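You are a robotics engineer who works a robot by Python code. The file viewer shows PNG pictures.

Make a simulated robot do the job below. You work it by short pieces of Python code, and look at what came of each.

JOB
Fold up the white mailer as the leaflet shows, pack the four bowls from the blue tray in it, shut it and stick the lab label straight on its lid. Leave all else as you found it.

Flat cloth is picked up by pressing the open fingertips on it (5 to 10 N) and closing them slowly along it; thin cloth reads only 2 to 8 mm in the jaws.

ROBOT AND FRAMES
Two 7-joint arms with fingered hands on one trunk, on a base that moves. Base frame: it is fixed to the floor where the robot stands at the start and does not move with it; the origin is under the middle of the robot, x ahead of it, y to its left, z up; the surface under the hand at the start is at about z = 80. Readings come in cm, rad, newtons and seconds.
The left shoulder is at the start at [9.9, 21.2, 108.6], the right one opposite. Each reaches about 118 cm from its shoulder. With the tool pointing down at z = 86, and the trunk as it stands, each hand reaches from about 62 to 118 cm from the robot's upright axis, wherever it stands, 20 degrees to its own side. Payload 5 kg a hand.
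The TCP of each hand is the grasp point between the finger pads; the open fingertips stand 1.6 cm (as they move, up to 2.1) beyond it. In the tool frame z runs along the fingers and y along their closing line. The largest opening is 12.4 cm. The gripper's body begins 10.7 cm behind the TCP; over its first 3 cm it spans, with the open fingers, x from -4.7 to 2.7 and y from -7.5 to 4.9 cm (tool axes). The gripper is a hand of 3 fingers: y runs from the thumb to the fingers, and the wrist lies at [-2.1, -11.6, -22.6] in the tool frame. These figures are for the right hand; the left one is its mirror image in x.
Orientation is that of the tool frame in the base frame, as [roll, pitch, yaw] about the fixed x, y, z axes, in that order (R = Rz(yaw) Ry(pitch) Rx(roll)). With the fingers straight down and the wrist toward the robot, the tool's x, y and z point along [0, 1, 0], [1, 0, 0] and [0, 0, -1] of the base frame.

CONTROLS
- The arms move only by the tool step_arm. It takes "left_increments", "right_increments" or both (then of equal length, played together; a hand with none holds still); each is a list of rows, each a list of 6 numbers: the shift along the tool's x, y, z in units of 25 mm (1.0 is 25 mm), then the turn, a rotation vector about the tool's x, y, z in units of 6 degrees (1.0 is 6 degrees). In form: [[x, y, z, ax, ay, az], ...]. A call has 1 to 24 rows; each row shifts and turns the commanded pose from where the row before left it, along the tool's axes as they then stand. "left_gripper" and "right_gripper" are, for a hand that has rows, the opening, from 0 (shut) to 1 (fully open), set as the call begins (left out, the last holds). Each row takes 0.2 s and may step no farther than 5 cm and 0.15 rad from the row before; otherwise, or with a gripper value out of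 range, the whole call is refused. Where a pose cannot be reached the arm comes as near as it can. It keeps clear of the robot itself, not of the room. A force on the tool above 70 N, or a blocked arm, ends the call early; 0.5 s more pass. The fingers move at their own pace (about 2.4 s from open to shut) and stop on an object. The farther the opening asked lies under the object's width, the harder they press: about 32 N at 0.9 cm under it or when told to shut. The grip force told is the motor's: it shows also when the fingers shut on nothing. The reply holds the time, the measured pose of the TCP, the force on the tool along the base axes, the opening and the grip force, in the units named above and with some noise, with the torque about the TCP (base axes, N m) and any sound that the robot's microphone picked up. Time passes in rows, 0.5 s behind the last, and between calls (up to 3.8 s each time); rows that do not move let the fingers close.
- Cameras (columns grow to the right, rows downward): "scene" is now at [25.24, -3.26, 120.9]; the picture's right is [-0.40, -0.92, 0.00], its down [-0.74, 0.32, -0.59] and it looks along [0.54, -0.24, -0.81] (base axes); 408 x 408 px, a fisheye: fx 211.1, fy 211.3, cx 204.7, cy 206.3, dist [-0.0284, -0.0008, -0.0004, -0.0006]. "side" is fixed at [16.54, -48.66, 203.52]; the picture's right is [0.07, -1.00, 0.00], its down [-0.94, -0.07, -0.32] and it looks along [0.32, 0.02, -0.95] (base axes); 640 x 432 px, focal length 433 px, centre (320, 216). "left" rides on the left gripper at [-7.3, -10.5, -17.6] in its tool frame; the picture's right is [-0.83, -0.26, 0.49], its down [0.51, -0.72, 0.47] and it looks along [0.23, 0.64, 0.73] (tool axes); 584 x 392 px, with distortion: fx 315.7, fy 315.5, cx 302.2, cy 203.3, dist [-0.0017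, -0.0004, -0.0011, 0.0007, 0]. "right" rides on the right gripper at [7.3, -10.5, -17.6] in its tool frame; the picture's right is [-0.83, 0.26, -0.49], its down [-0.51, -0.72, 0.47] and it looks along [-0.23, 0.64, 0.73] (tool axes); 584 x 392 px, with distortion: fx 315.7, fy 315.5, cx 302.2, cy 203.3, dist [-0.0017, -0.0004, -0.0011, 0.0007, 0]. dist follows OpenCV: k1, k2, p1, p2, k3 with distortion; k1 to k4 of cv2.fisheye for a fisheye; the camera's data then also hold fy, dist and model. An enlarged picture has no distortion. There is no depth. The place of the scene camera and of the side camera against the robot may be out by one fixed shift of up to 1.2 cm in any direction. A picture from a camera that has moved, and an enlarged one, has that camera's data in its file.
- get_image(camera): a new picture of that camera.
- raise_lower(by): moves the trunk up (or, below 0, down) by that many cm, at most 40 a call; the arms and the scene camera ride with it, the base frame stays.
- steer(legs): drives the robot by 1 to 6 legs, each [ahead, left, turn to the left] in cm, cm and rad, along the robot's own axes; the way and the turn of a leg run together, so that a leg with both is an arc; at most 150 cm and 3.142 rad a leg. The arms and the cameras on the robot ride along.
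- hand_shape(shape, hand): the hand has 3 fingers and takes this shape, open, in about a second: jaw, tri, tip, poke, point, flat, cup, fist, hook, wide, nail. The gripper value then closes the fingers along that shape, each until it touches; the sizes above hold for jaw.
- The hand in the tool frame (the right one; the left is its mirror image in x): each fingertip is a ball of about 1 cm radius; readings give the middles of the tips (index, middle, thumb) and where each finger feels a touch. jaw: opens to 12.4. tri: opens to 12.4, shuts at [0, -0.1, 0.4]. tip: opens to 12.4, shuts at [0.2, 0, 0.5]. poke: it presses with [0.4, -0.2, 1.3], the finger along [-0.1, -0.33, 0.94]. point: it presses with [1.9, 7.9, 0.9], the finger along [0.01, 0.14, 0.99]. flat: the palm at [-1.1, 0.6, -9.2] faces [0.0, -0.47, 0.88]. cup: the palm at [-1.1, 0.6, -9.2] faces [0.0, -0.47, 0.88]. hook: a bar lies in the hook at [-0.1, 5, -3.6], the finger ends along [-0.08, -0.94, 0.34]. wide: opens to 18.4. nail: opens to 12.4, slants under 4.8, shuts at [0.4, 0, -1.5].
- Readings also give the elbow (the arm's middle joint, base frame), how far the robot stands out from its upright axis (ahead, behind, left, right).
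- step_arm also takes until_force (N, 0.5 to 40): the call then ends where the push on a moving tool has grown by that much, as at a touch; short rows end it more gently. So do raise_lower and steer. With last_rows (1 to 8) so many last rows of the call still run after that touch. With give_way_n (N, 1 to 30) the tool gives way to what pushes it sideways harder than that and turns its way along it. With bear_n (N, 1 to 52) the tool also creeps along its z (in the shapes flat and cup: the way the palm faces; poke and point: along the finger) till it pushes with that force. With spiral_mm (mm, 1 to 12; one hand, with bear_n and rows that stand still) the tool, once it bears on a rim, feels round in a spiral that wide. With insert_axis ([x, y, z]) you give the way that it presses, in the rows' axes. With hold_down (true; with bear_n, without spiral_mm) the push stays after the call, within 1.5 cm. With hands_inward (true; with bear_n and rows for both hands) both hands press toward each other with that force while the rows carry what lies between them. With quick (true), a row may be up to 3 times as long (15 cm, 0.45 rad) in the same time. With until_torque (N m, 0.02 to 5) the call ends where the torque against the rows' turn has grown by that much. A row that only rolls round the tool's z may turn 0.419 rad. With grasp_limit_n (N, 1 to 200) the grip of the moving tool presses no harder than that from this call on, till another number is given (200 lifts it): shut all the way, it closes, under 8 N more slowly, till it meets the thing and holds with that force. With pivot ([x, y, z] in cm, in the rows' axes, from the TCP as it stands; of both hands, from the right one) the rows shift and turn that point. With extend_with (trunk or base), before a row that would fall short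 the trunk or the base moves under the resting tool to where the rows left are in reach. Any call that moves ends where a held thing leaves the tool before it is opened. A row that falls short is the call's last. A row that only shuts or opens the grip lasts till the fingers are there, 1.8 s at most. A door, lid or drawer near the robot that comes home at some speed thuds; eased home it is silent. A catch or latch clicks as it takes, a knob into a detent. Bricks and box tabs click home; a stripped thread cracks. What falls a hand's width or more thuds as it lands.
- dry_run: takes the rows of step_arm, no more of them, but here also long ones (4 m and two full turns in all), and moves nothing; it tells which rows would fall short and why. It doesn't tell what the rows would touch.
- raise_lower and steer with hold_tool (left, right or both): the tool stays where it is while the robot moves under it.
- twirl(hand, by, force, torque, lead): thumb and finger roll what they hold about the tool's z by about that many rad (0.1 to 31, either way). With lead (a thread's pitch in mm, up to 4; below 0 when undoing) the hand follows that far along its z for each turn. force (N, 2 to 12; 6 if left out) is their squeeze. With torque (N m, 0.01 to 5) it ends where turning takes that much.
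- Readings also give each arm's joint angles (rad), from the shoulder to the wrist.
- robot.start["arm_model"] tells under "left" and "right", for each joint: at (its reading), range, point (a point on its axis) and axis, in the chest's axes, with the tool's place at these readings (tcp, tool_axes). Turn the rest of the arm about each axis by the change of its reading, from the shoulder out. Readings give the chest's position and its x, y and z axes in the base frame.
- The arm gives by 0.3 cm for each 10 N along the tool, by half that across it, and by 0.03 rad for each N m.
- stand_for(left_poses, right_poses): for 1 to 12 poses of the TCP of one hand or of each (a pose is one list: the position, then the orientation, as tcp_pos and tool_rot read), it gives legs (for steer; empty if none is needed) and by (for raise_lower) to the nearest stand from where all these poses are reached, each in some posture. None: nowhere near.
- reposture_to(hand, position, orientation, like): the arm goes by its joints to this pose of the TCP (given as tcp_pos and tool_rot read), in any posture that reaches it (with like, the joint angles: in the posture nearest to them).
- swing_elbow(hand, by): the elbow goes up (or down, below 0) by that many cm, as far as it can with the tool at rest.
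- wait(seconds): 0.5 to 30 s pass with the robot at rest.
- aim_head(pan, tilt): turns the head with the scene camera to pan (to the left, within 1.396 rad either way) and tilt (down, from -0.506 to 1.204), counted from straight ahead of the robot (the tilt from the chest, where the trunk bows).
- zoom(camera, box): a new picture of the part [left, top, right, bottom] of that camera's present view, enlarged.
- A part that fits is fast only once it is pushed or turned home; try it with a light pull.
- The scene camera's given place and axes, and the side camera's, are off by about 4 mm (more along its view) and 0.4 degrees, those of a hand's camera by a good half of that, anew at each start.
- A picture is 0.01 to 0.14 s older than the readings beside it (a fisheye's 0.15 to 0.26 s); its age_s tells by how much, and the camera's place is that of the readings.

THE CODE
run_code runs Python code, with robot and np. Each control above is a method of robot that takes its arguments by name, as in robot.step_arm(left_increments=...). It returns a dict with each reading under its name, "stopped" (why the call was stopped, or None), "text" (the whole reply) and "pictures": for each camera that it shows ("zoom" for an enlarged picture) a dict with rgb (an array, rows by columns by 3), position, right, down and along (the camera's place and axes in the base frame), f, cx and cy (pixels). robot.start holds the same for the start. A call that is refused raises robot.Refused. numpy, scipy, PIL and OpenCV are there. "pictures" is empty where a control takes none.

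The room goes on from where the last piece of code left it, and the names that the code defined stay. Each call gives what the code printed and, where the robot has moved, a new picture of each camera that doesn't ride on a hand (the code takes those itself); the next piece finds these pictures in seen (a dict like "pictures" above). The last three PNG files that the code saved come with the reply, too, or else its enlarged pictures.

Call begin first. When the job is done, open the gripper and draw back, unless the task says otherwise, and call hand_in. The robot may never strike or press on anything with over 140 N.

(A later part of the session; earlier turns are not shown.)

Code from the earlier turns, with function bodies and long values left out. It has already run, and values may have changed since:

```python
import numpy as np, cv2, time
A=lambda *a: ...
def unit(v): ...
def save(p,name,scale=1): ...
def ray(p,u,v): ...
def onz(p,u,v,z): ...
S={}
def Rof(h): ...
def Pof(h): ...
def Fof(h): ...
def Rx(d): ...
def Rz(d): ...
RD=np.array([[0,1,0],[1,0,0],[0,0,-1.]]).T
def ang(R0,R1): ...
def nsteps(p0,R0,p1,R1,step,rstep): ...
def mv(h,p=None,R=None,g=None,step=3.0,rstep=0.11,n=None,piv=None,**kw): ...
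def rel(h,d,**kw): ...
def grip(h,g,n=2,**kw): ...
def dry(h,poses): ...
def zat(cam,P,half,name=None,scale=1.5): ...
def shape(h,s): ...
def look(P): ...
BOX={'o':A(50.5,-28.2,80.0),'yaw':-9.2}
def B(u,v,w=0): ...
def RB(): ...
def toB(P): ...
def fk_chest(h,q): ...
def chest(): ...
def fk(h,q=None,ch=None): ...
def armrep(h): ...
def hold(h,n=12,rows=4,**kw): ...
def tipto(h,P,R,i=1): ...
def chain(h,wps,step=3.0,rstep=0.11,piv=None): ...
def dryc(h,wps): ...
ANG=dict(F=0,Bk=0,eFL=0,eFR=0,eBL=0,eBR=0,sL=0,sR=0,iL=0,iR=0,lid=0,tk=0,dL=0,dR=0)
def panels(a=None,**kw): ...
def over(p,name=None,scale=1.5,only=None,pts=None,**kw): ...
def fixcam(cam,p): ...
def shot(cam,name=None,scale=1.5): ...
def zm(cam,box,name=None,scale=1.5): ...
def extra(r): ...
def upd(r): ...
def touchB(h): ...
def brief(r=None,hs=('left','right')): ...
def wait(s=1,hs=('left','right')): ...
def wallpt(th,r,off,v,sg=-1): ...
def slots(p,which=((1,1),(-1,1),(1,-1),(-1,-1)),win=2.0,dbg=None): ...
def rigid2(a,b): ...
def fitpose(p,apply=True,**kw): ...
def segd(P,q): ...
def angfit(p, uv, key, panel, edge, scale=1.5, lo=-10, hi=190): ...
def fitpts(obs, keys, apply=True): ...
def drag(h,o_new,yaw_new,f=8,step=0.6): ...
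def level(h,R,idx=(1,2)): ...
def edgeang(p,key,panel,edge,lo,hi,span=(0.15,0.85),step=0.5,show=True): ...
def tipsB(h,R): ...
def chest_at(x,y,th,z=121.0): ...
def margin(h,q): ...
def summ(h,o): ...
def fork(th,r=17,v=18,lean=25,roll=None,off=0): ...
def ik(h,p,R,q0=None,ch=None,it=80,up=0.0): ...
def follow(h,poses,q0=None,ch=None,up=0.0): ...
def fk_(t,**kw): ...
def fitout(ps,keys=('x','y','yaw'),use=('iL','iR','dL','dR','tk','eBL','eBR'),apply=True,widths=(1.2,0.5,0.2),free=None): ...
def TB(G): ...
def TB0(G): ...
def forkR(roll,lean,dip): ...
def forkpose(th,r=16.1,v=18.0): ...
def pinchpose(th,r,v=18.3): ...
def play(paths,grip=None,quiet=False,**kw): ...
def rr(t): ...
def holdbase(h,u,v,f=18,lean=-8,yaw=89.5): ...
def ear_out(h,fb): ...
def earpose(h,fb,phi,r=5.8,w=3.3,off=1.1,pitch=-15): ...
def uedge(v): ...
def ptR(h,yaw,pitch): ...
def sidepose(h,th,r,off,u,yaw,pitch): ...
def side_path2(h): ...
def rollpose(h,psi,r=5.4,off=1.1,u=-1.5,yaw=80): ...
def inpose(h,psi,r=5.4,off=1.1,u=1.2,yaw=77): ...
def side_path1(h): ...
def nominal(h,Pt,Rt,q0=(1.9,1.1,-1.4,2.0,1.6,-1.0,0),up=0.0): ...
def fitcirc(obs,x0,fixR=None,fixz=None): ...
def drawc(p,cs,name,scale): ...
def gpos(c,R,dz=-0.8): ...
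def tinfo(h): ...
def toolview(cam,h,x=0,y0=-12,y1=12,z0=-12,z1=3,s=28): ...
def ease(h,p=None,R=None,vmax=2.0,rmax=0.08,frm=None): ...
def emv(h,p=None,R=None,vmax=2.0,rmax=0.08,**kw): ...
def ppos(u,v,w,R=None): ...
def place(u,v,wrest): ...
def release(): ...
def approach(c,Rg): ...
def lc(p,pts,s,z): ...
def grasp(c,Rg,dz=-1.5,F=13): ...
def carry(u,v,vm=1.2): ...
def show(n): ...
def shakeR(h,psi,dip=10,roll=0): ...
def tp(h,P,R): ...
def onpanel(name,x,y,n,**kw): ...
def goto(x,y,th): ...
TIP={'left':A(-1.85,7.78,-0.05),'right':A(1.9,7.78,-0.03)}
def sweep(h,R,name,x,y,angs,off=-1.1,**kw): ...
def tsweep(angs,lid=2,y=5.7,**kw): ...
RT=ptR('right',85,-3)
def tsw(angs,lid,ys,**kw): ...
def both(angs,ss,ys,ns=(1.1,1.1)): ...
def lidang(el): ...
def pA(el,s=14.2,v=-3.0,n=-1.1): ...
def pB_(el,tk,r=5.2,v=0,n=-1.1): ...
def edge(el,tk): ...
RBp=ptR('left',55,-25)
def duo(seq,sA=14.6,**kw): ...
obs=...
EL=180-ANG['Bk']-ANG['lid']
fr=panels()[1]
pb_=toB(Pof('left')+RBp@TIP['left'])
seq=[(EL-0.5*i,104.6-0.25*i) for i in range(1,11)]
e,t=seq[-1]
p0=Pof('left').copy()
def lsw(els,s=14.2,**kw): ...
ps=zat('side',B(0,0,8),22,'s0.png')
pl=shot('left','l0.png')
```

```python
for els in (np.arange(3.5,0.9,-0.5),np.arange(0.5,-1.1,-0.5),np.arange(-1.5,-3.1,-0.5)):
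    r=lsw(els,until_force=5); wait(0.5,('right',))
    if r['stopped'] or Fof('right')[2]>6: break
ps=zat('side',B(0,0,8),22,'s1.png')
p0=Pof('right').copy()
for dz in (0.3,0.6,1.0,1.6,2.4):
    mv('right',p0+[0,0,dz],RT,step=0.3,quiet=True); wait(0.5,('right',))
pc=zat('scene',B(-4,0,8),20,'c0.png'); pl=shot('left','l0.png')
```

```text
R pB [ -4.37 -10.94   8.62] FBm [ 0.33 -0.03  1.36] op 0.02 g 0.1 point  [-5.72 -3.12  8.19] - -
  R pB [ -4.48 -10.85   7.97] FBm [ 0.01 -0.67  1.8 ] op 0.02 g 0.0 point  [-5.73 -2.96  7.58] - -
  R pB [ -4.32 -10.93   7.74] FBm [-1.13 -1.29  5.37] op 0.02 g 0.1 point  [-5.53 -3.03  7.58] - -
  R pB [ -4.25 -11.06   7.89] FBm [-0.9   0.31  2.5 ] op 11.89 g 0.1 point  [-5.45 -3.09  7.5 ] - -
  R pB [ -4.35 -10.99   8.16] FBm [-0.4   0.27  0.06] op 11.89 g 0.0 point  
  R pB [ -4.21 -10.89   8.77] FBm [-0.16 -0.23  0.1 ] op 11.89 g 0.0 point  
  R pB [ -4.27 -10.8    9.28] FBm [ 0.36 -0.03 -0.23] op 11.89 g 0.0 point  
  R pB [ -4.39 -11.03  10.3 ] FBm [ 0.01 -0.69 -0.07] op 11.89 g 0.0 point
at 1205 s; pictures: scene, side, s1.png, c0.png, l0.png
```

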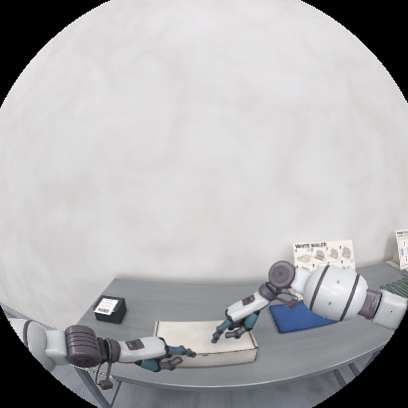

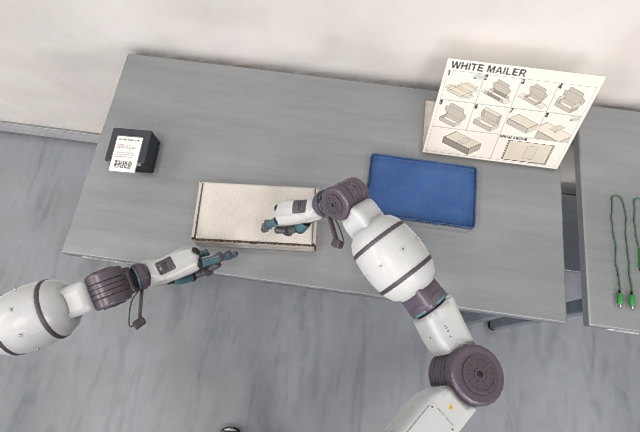

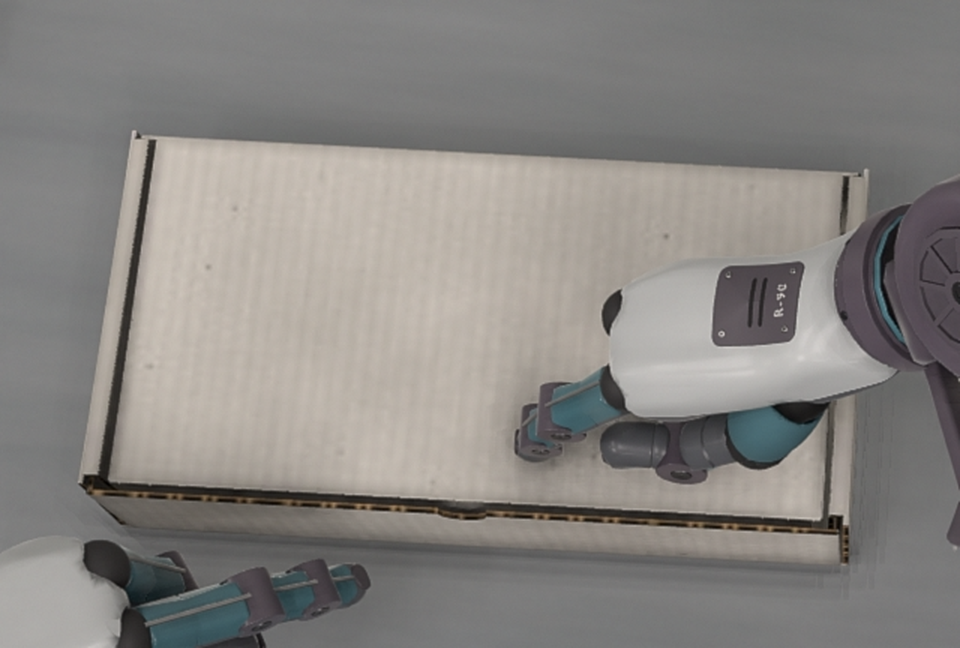

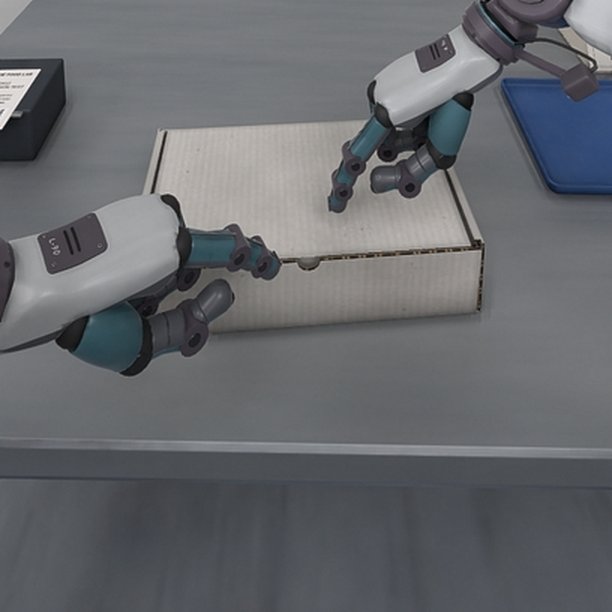

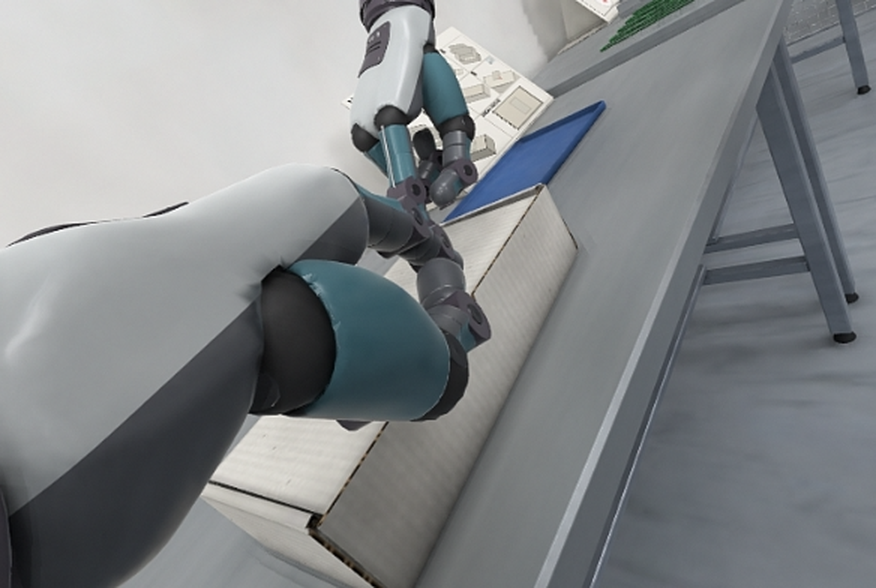

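```python
ANG.update(Bk=88,lid=92.5,tk=88)
R0=ptR('right',60,-10); L0=ptR('left',55,-15)
r=play({'right':chain('right',[(tp('right',B(-5,-6,18),RT),RT),(tp('right',B(-8,-32,22),R0),R0)]),'left':chain('left',[(tp('left',B(-13,14,20),L0),L0),(tp('left',B(-10,28,22),L0),L0)])},quiet=True); armrep('left'); armrep('right')
LC=A(70,12.5,87.7)
pd=zat('side',LC,9,'s0.png'); pc=zat('scene',LC,11,'c0.png'); pl=zm('side',[490,135,565,175]); save(pl['rgb'],'l0.png')
```

```text
left q [ 1.58  1.46 -1.05  2.02  1.94 -0.77 -0.53] elbow [ -5.71  43.26 117.68] wrist [ 32.9   21.55 118.89] fk err [ 0.05 -0.07  0.03]
right q [ 1.73  1.28 -1.11  1.64  2.09 -1.12 -0.89] elbow [ -4.24 -91.46 115.64] wrist [ 38.86 -82.57 120.66] fk err [ 0.26  0.16 -0.08]
at 1208 s; pictures: scene, side, s0.png, c0.png, l0.png
```

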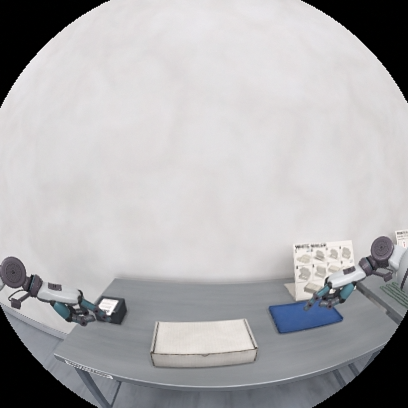

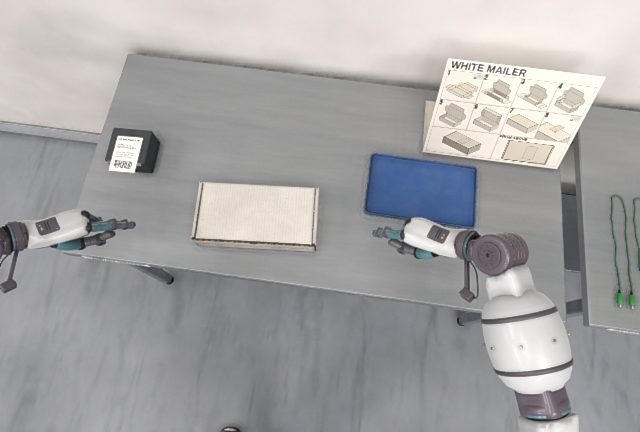

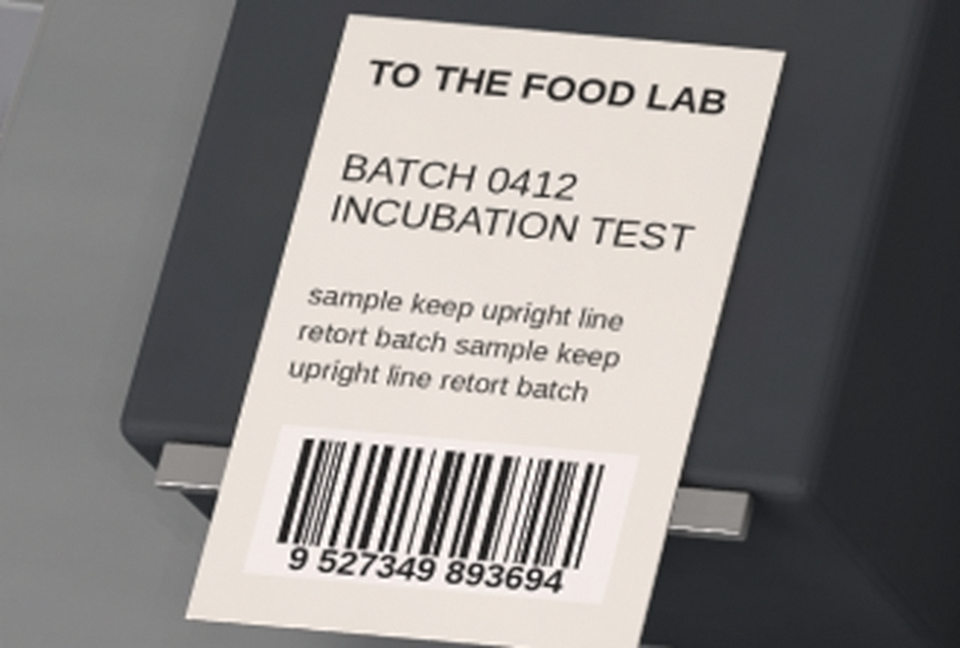

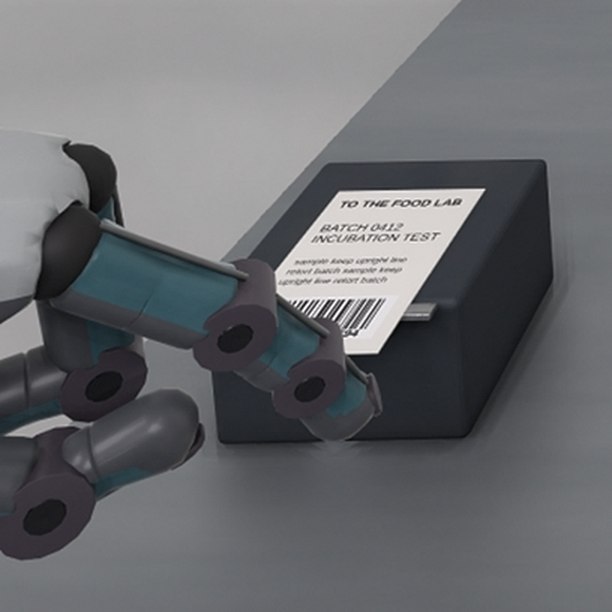

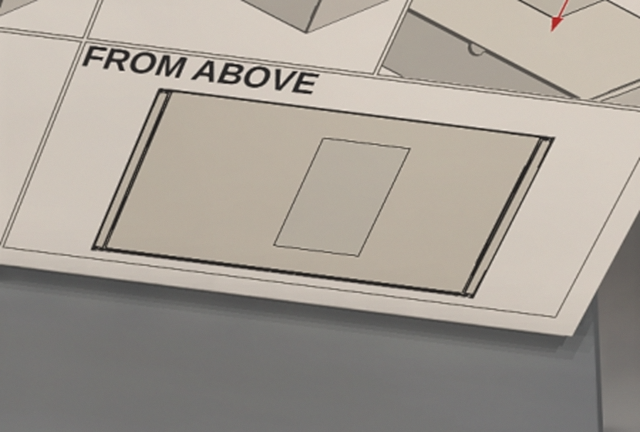

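```python
src4=np.float32([(160,89),(554,138),(473,297),(93,248)]); dst4=np.float32([(-17.2,8.55),(17.2,8.55),(17.2,-8.55),(-17.2,-8.55)])
Hm=cv2.getPerspectiveTransform(src4,dst4)
lab=cv2.perspectiveTransform(np.float32([[(323,138),(410,149),(359,257),(274,245)]]),Hm)[0]; print(lab,lab.mean(0))
H2=cv2.getPerspectiveTransform(src4,np.float32([(60,60),(920,60),(920,487),(60,487)]))
save(cv2.warpPerspective(np.asarray(pl['rgb']).astype(np.uint8),H2,(980,560),flags=cv2.INTER_CUBIC),'l1.png')
p8=zm('side',[528,108,590,150]); save(p8['rgb'],'l2.png')
p9=zm('side',[432,122,494,164]); save(p9['rgb'],'l3.png')
```

```text
[[-1.79  5.71]
 [ 5.85  5.7 ]
 [ 5.92 -5.91]
 [-1.76 -5.8 ]] [ 2.06 -0.08]
at 1208 s; pictures: l1.png, l2.png, l3.png
```

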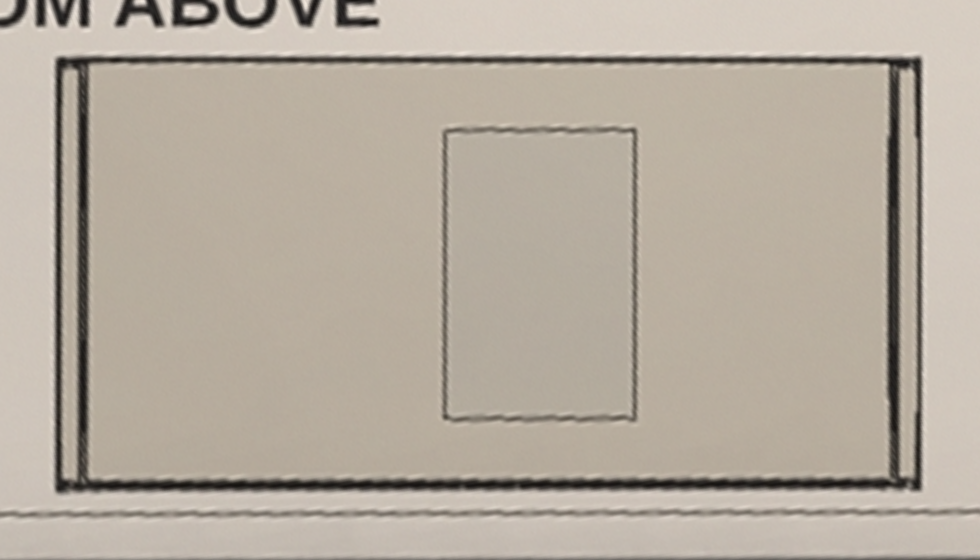

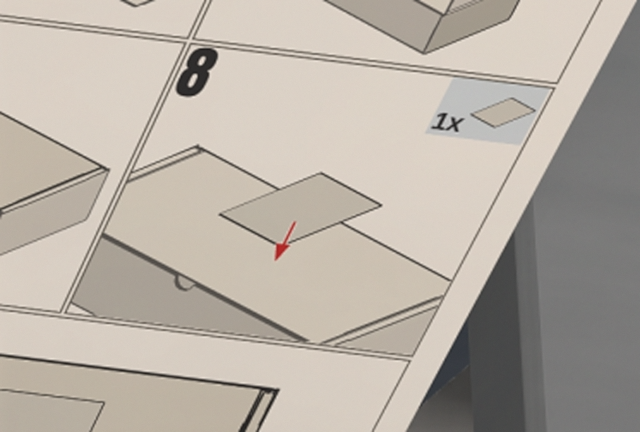

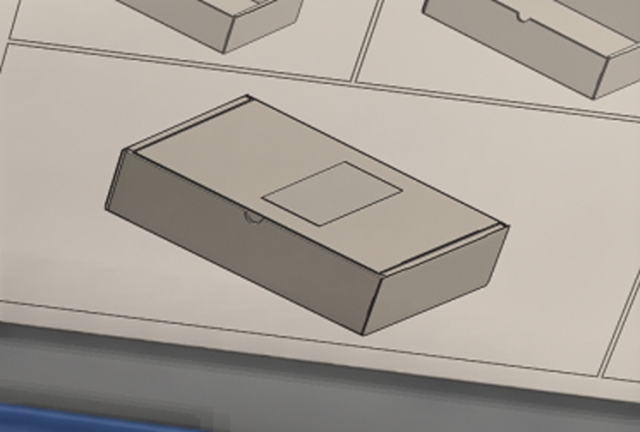

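```python
shape('left','jaw')
RV=Rz(-5)@RD@Rx(-45)
wl=[(A(44,17,99),Rz(-25)@RD@Rx(-35)),(A(52,19,90.5),RV)]
o=follow('left',chain('left',wl)); print(summ('left',o),o[-1][0],o[-1][3][3],o[-1][3][5]); print(dryc('left',wl))
r=play({'left':chain('left',wl)},grip={'left':0.25},quiet=True); armrep('left'); wait(1.0,('left',)); print(S['left_fingertips'])
pl=shot('left','l0.png'); pz=zat('left',A(69,12.5,86.5),9,'l1.png'); pd=zat('side',A(69.5,12.5,87.5),11.5,'s0.png')
```

```text
err 0.0/0.00 marg 0.42 j3 elbz 118 wrz 98 [ 2.    1.48 -1.97  1.99 -0.67 -0.59  2.17] [ -6.04  43.41 117.93] [28.15 23.22 98.25]
every row is in reach
left fingertips at the last pose, as now bent (base frame): [[57.1, 17.9, 95.5], [57.2, 20.3, 95.2], [47.1, 19.6, 85.5]]
left q [ 2.27  1.47 -2.25  2.   -0.69 -0.61  2.22] elbow [ -5.87  43.29 118.84] wrist [27.88 23.36 98.17] fk err [-0.04  0.07 -0.05]
  L pB [-1.65 47.74 10.43] FBm [0.12 0.08 0.  ] op 3.22 g 0.1 jaw  
[[-0.8, 2.49, 0.5], [1.55, 2.6, 0.59], [-0.02, -2.53, 0.24]]
at 1213 s; pictures: scene, side, l0.png, l1.png, s0.png
```

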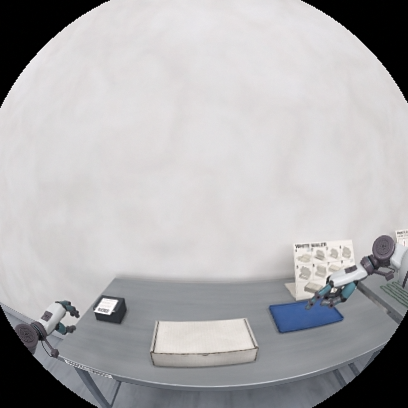

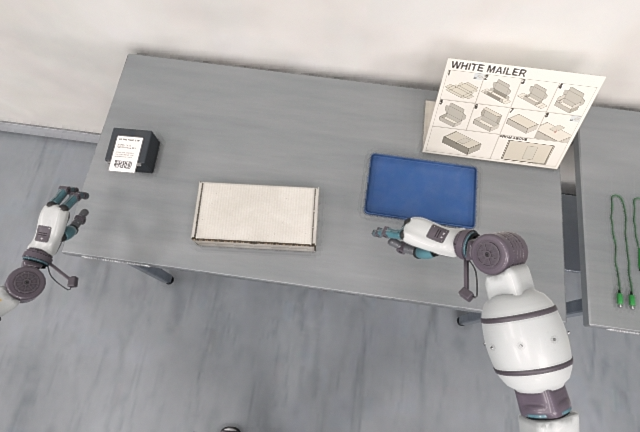

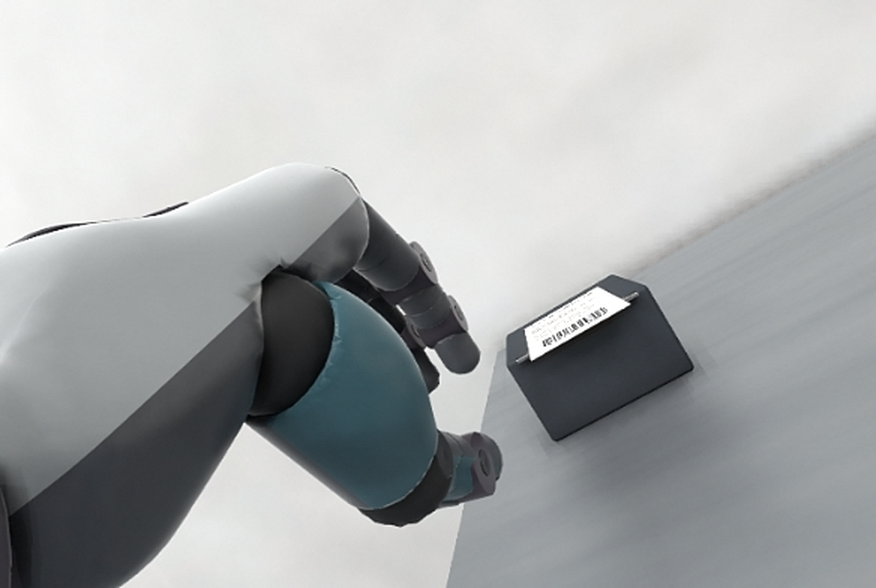

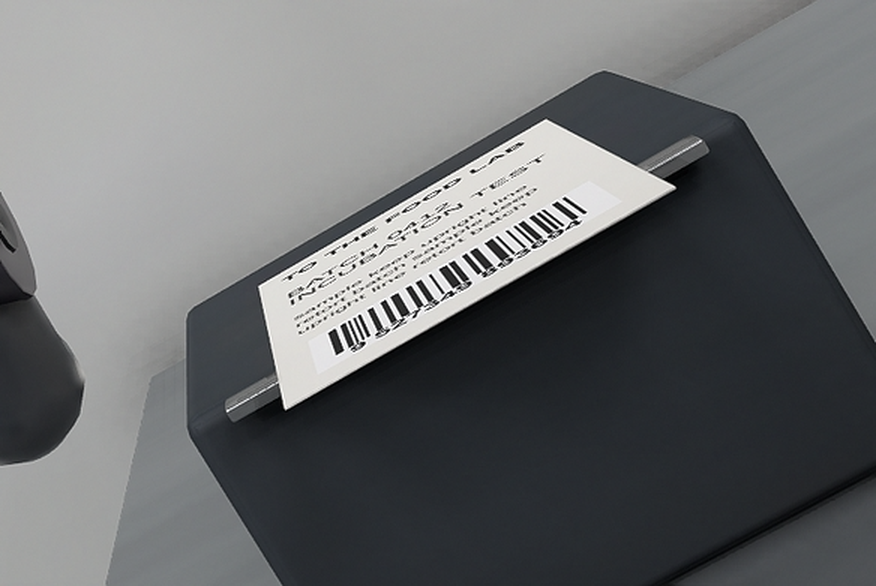

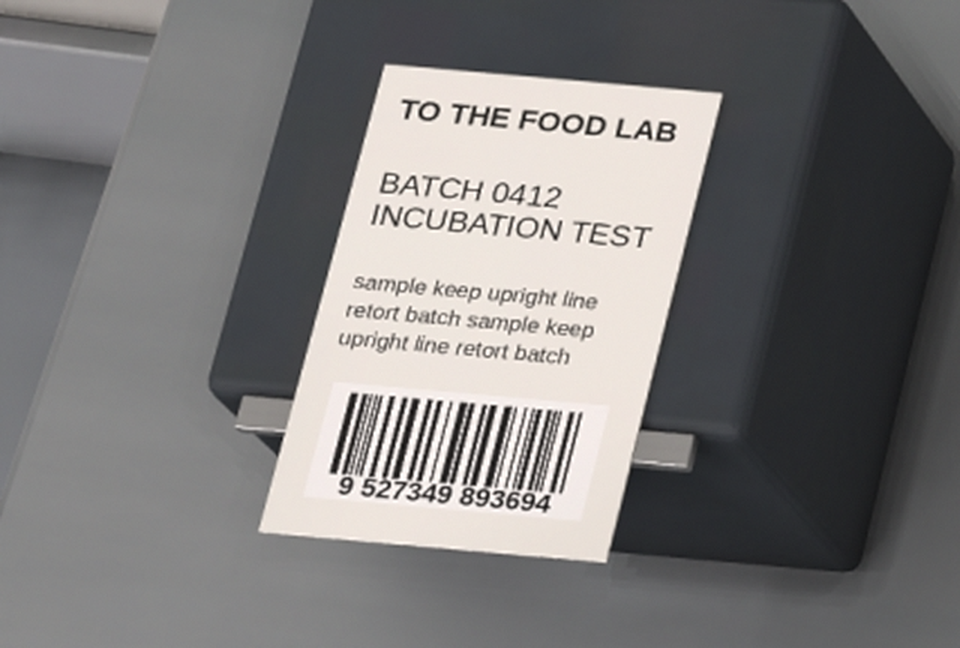

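```python
def tri2(obs):
    M=np.zeros((3,3)); b=np.zeros(3); L=[]
    for p,s,u,v in obs:
        d=unit(ray(p,u/s,v/s)); Q=np.eye(3)-np.outer(d,d); M+=Q; b+=Q@p['position']; L.append((Q,p['position']))
    X=np.linalg.solve(M,b); return X,[round(float(np.linalg.norm(Q@(X-c))),2) for Q,c in L]
a=[(259,286),(546,120),(677,187),(285,409),(225,408),(705,142)]; b=[(385,64),(722,93),(607,563),(259,531),(235,428),(693,464)]
LP=[]
for n,x,y in zip(('FL','FR','NR','NL','barL','barR'),a,b):
    X,e=tri2([(pz,1.5,*x),(pd,1.5,*y)]); LP.append(X); print(n,X,e)
LP=np.array(LP)
print('w',np.linalg.norm(LP[0]-LP[1]),np.linalg.norm(LP[2]-LP[3]),'l',np.linalg.norm(LP[0]-LP[3]),np.linalg.norm(LP[1]-LP[2]))
d=LP[0]+LP[1]-LP[2]-LP[3]; print('yaw',np.degrees(np.arctan2(d[1],d[0]))); d=LP[0]+LP[3]-LP[2]-LP[1]; print('yaw',np.degrees(np.arctan2(-d[0],d[1])))
print('disp base corner',onz(pd,858/1.5,570/1.5,80.1),onz(pl,693/1.5,370/1.5,80.1),onz(pl,556/1.5,442/1.5,80.1))
print('top corner',tri2([(pz,1.5,744,120),(pd,1.5,740,437)]))
```

```text
FL [75.74 16.02 87.45] [0.28, 0.28]
FR [75.56  8.41 87.4 ] [0.27, 0.27]
NR [64.05  8.55 87.43] [0.26, 0.26]
NL [64.28 16.2  87.44] [0.28, 0.28]
barL [66.69 17.32 87.42] [0.26, 0.26]
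barR [66.6   7.29 87.23] [0.24, 0.24]
w 7.61674683614733 7.658734982752757 l 11.461670960954914 11.515697717143974
yaw -0.8020319628878905
yaw -1.5346237238680414
disp base corner [67.48  6.69 80.1 ] [66.65  6.55 80.1 ] [67.03 17.88 80.1 ]
top corner (array([67.35,  6.41, 87.08]), [0.31, 0.31])
at 1213 s; pictures: none, as the robot has not moved
```

```python
LY=-1.1
def labR(yaw,p): return Rz(yaw)@RD@Rx(-(90-p))
RG=labR(LY,28); MID=A(0,0,0.43)
Pg=A(65.65,12.4,87.43)-RG@MID
Rl=labR(BOX['yaw'],26); Pl=B(-4.0,-2.05,13)
wl=[(Pg+A(-9,0,2.5),RG),(Pg+A(-5,0,0),RG),(Pg,RG),(Pg+A(0,0,10),RG),(A(54,0,99),RG),(Pl+A(0,0,4),Rl),(Pl,Rl)]
ps_=chain('left',wl); o=follow('left',ps_); print(summ('left',o))
for x,(p,R) in list(zip(o,ps_))[::3]+[(o[-1],ps_[-1])]: print(p,x[0],'elb',x[3][3],'wr',x[3][5])
print(dryc('left',wl))
```

```text
err 0.0/0.00 marg 0.32 j4 elbz 87 wrz 88
[53.42 16.98 90.46] [ 1.76  1.42 -1.75  1.99 -0.77 -0.72  2.22] elb [ -4.05  42.68 115.65] wr [28.8  20.6  95.74]
[58.27 12.41 88.88] [ 1.57  1.24 -1.62  1.86 -0.96 -0.95  2.3 ] elb [  2.49  39.57 110.02] wr [32.97 15.02 89.24]
[65.27 12.41 87.63] [ 1.51  1.12 -1.48  1.67 -0.98 -0.84  2.32] elb [  6.18  36.83 106.59] wr [39.97 15.02 87.99]
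[65.27 12.41 95.13] [ 1.52  1.18 -1.36  1.77 -0.84 -0.77  2.17] elb [  4.56  38.25 108.54] wr [39.97 15.02 95.49]
[61.51  8.27 98.09] [ 1.49  1.2  -1.31  1.93 -0.73 -0.85  2.01] elb [  3.46  38.86 108.84] wr [36.21 10.88 98.45]
[55.88  2.07 98.77] [ 1.44  1.19 -1.29  2.11 -0.68 -1.    1.87] elb [  3.36  38.59 107.67] wr [30.58  4.68 99.14]
[53.31 -5.55 98.67] [ 1.41  1.06 -1.28  2.19 -0.66 -1.15  1.73] elb [  6.78  35.5  103.89] wr [27.99 -3.08 98.88]
[ 52.27 -13.88  98.18] [ 1.38  0.88 -1.27  2.19 -0.69 -1.27  1.6 ] elb [11.24 29.82 98.8 ] wr [ 26.93 -11.61  98.14]
[ 51.23 -22.21  97.69] [ 1.34  0.69 -1.26  2.15 -0.75 -1.36  1.48] elb [14.56 22.53 93.68] wr [ 25.87 -20.15  97.41]
[ 50.19 -30.54  97.2 ] [ 1.29  0.48 -1.24  2.07 -0.83 -1.41  1.37] elb [16.14 14.07 88.91] wr [ 24.82 -28.68  96.68]
[ 50.19 -30.54  93.2 ] [ 1.22  0.48 -1.23  2.02 -0.91 -1.36  1.41] elb [13.88 13.82 86.58] wr [ 24.82 -28.68  92.68]
every row is in reach
left fingertips at the last pose, as now bent (base frame): [[51.4, -31.3, 95.3], [51.5, -28.9, 95.4], [49.0, -30.5, 90.8]]
at 1213 s; pictures: scene, side
```

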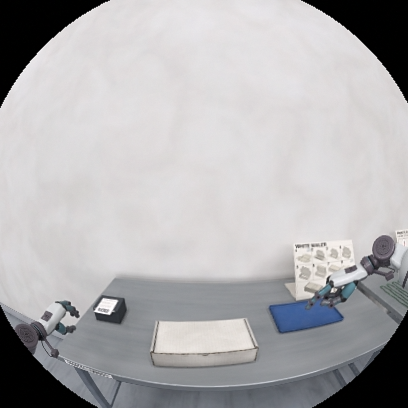

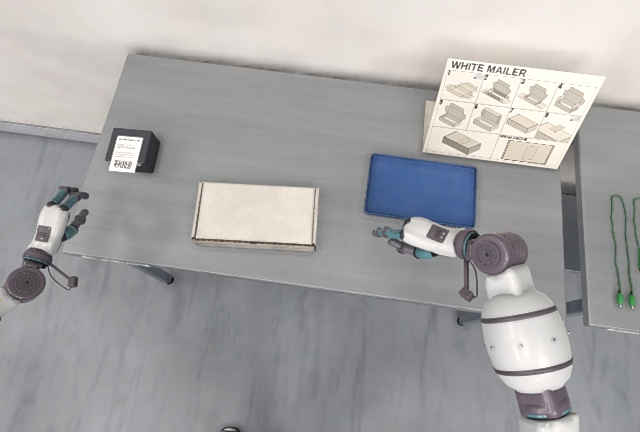

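```python
RW=Rz(80)@RD@Rx(-38)
wr=[(A(55,-35,101),Rz(70)@RD@Rx(-25)),(A(66,-13,93.5),RW)]
o=follow('right',chain('right',wr)); print(summ('right',o),o[-1][0],o[-1][3][3],o[-1][3][5]); print(dryc('right',wr))
r=play({'left':chain('left',[(Pg+A(-9,0,2.5),RG)]),'right':chain('right',wr)},quiet=True); armrep('right')
r=mv('left',Pg+A(-4,0,0),RG,step=0.7,until_force=4); armrep('left')
pr=zat('right',A(64,12.4,86.5),10,'r0.png'); pz=zat('left',A(65,12.4,87.4),7,'l1.png'); pc=zat('scene',A(52,14,86),22,'c0.png')
```

```text
err 0.0/0.00 marg 0.57 j2 elbz 98 wrz 104 [ 1.57  0.17 -0.78  0.99  1.88 -1.03 -1.16] [ 23.87 -53.57  98.13] [ 64.1  -36.03 104.14]
every row is in reach
right fingertips at the last pose, as now bent (base frame): [[65.6, -6.8, 98.4], [66.8, -18.2, 98.5], [64.2, -11.8, 98.5]]
right q [ 1.68  0.24 -1.04  0.98  2.16 -0.9  -1.24] elbow [ 25.19 -56.62 102.1 ] wrist [ 64.36 -36.06 104.31] fk err [-0.1   0.07 -0.12]
  L pB [ 7.78 40.75  7.6 ] FB [-0.5   0.11 -0.3 ] op 3.22 g 0.1 jaw  
  R pB [12.4  15.21 13.55] FB [-0.2  0.1  0. ] op 11.89 g 0.0 point  
left q [ 1.96  1.13 -2.11  1.77 -0.9  -1.07  2.45] elbow [  8.87  37.15 114.98] wrist [36.1  14.74 88.15] fk err [-0.09 -0.22  0.02]
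at 1222 s; pictures: scene, side, r0.png, l1.png, c0.png
```

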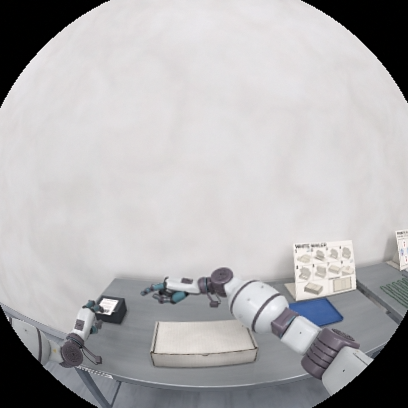

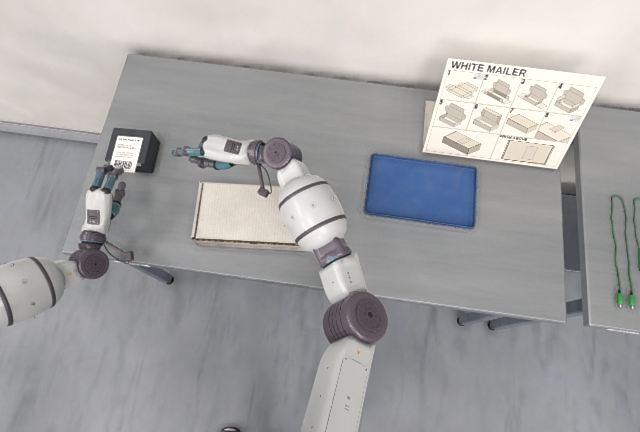

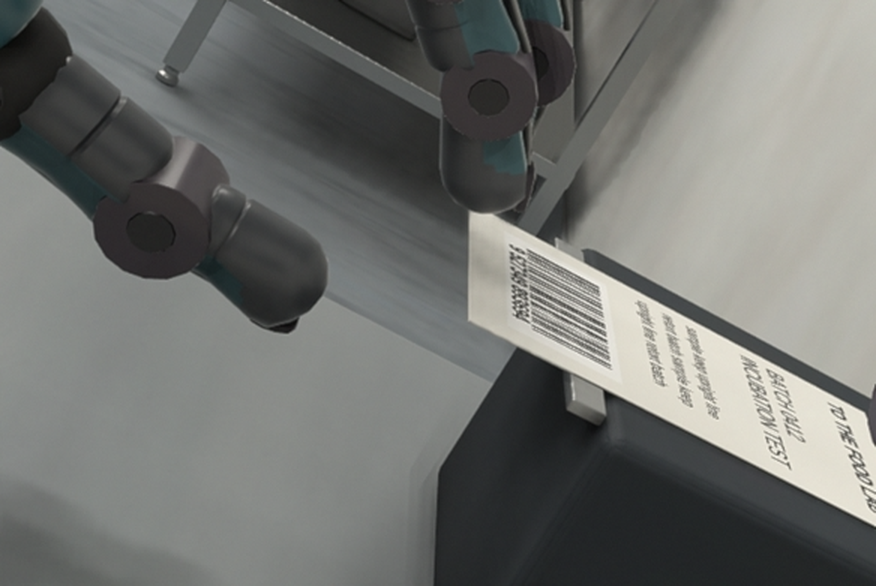

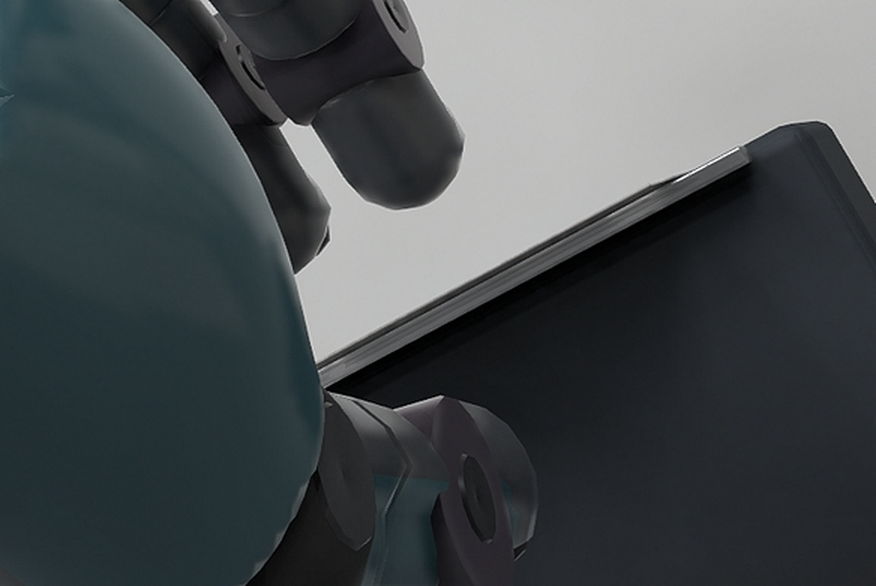

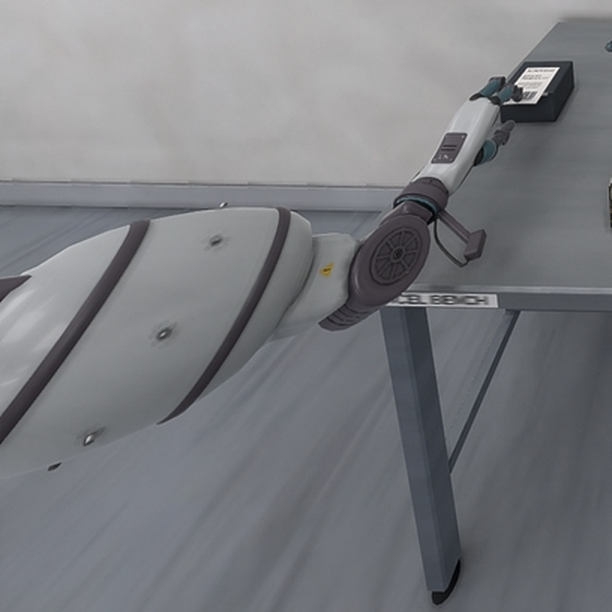

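```python
pts,axs,pp,RR_=fk('left',np.array(S['left_joint angles']))
print(pts[5],axs[5],pts[6],axs[6])
pr=zat('right',A(44,14,85),16); im=over(pr,None,only=(),pts=[A(39.9,y,80.1) for y in (5,10,15,20)]+[A(x,15,80.1) for x in (44,48)]+[pts[5]]); save(im,'r0.png')
```

```text
[36.1  14.74 88.15] [ 0.11  0.77 -0.63] [41.53 14.65 89.01] [-0.99  0.02 -0.16]
at 1222 s; pictures: r0.png
```

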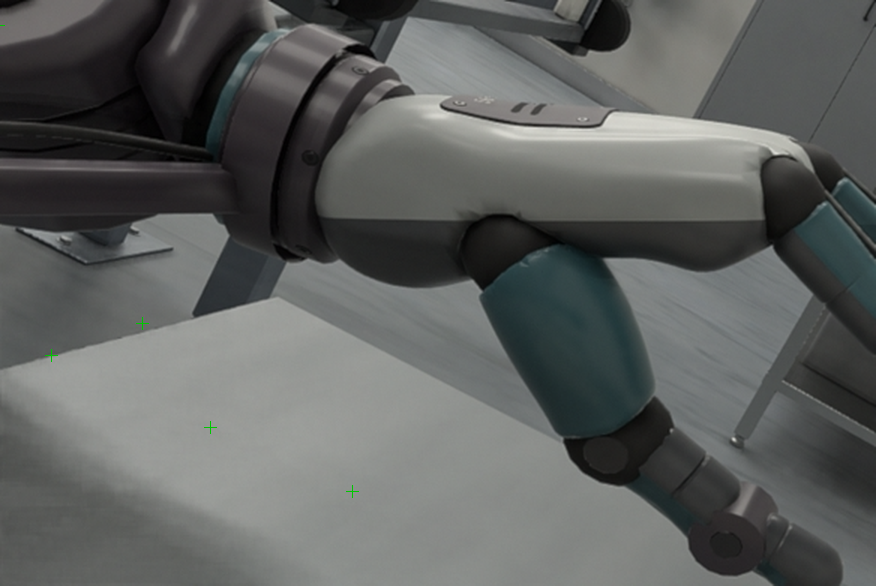

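```python
r=mv('left',Pg,RG,step=0.4,until_force=3,quiet=True); wait(0.5,('left',))
grip('left',0.11,n=4,grasp_limit_n=8); print(S['left_fingertips'])
tl=[Pof('left')+Rof('left')@A(t) for t in S['left_fingertips']]; print(tl)
pr=zat('right',A(66,12.4,87.4),7); save(over(pr,None,only=(),pts=tl+list(LP[:4])),'r0.png'); pz=zat('left',A(65,12.4,87.4),7,'l1.png'); pd=zat('side',A(67,12.5,87.5),11.5,'s0.png')
```

```text
L pB [11.49 40.71  7.4 ] FBm [-0.02 -0.34  0.31] op 3.22 g 0.1 jaw  
  L pB [11.48 40.71  7.41] FBm [ 0.11 -0.01 -0.06] op 1.34 g 0.0 jaw  
  R pB [12.39 15.21 13.56] FBm [0.08 0.01 0.04] op 11.89 g 0.0 point  
[[-0.89, 1.61, 0.45], [1.62, 1.53, 0.42], [0.02, -1.66, 0.27]]
[array([66.34, 11.47, 88.81]), array([66.32, 13.99, 88.77]), array([64.66, 12.43, 86.02])]
at 1227 s; pictures: scene, side, r0.png, l1.png, s0.png
```

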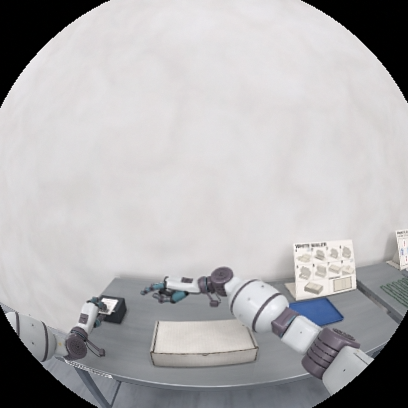

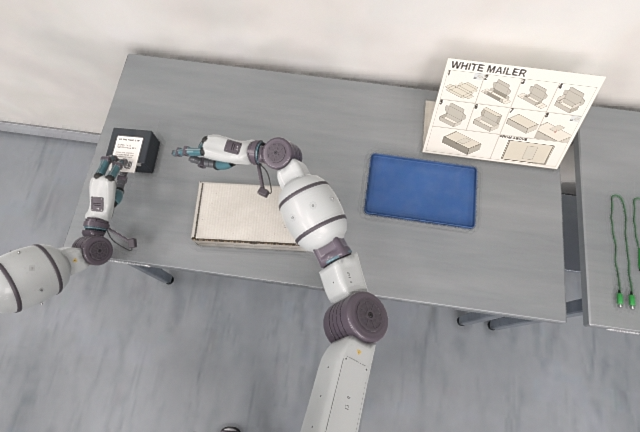

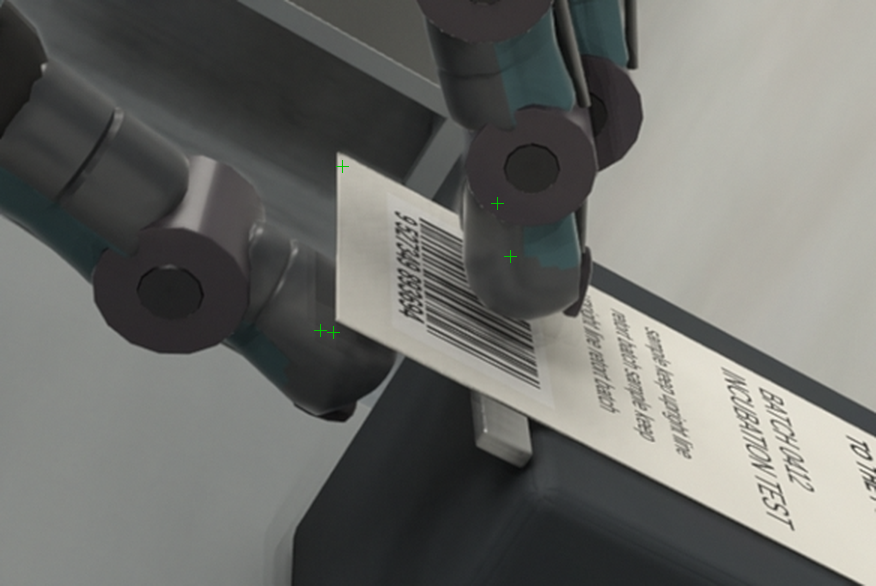

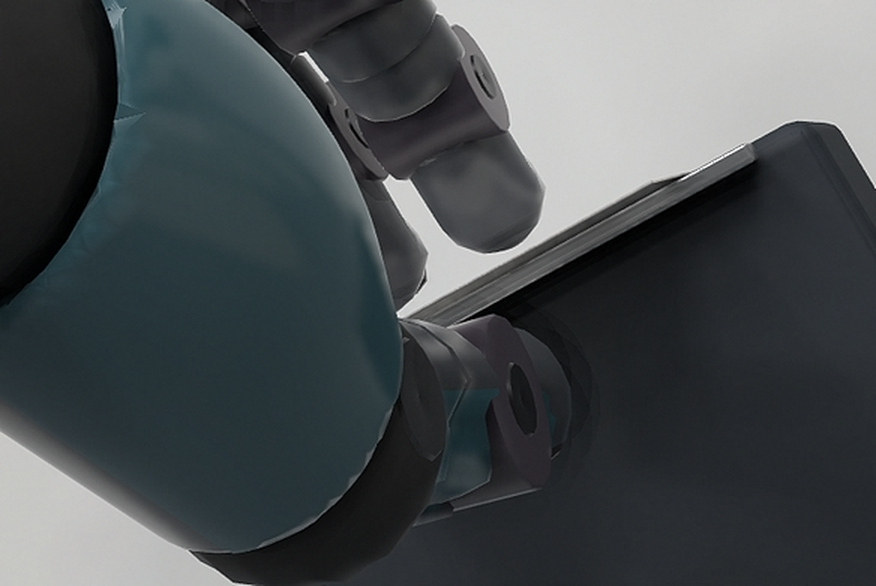

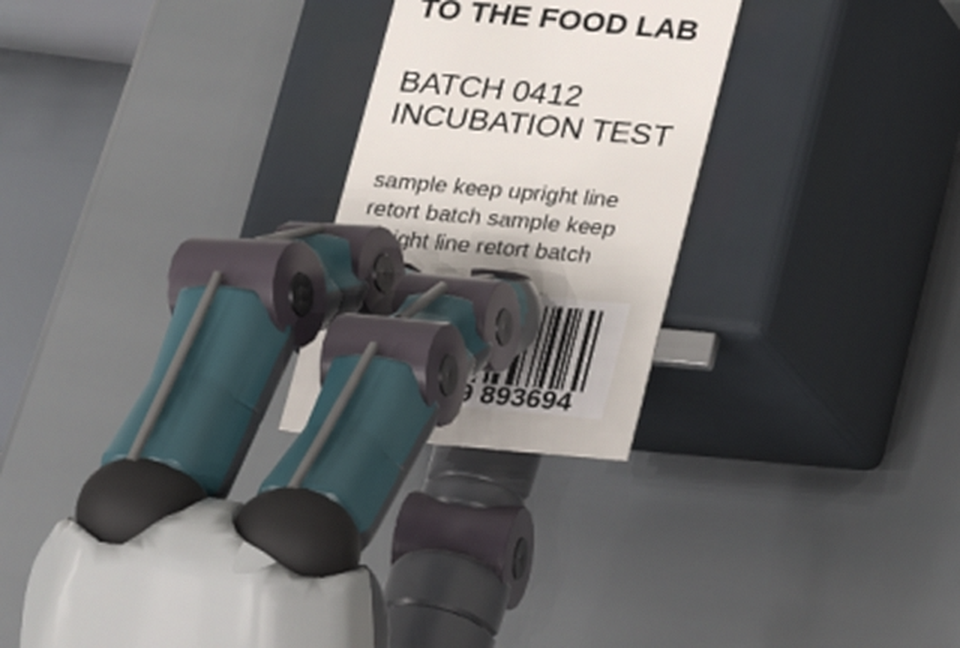

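```python
r=mv('left',Pof('left')+A(0.1,0,0),RG,n=1,quiet=True)
grip('left',0.0,n=8,grasp_limit_n=8); tinfo('left')
tl=[Pof('left')+Rof('left')@A(t) for t in S['left_fingertips']]; print(tl)
pr=zat('right',A(68,12.4,87.4),10); save(over(pr,None,only=(),pts=list(LP[:4])),'r0.png'); pz=zat('left',A(65,12.4,87.4),7,'l1.png')
```

```text
L pB [11.54 40.65  7.62] FBm [1.25 0.06 2.31] op 0.07 g 7.9 jaw  [12.47 39.72  7.52] [12.98 42.56  7.48] [10.17 40.62  7.38]
  R pB [12.38 15.2  13.57] FBm [ 0.09 -0.27 -0.03] op 11.89 g 0.0 point  
  touch(tool) [[-0.9, 0.36, 0.9], [1.96, 0.51, 1.28], [-0.08, -0.84, -1.1]] tips [[-0.81, 0.91, 0.47], [1.6, 1.02, 0.54], [-0.03, -1.14, 0.39]]
[array([66.08, 11.5 , 88.41]), array([66.25, 13.91, 88.48]), array([65.08, 12.3 , 86.63])]
at 1230 s; pictures: scene, side, r0.png, l1.png
```

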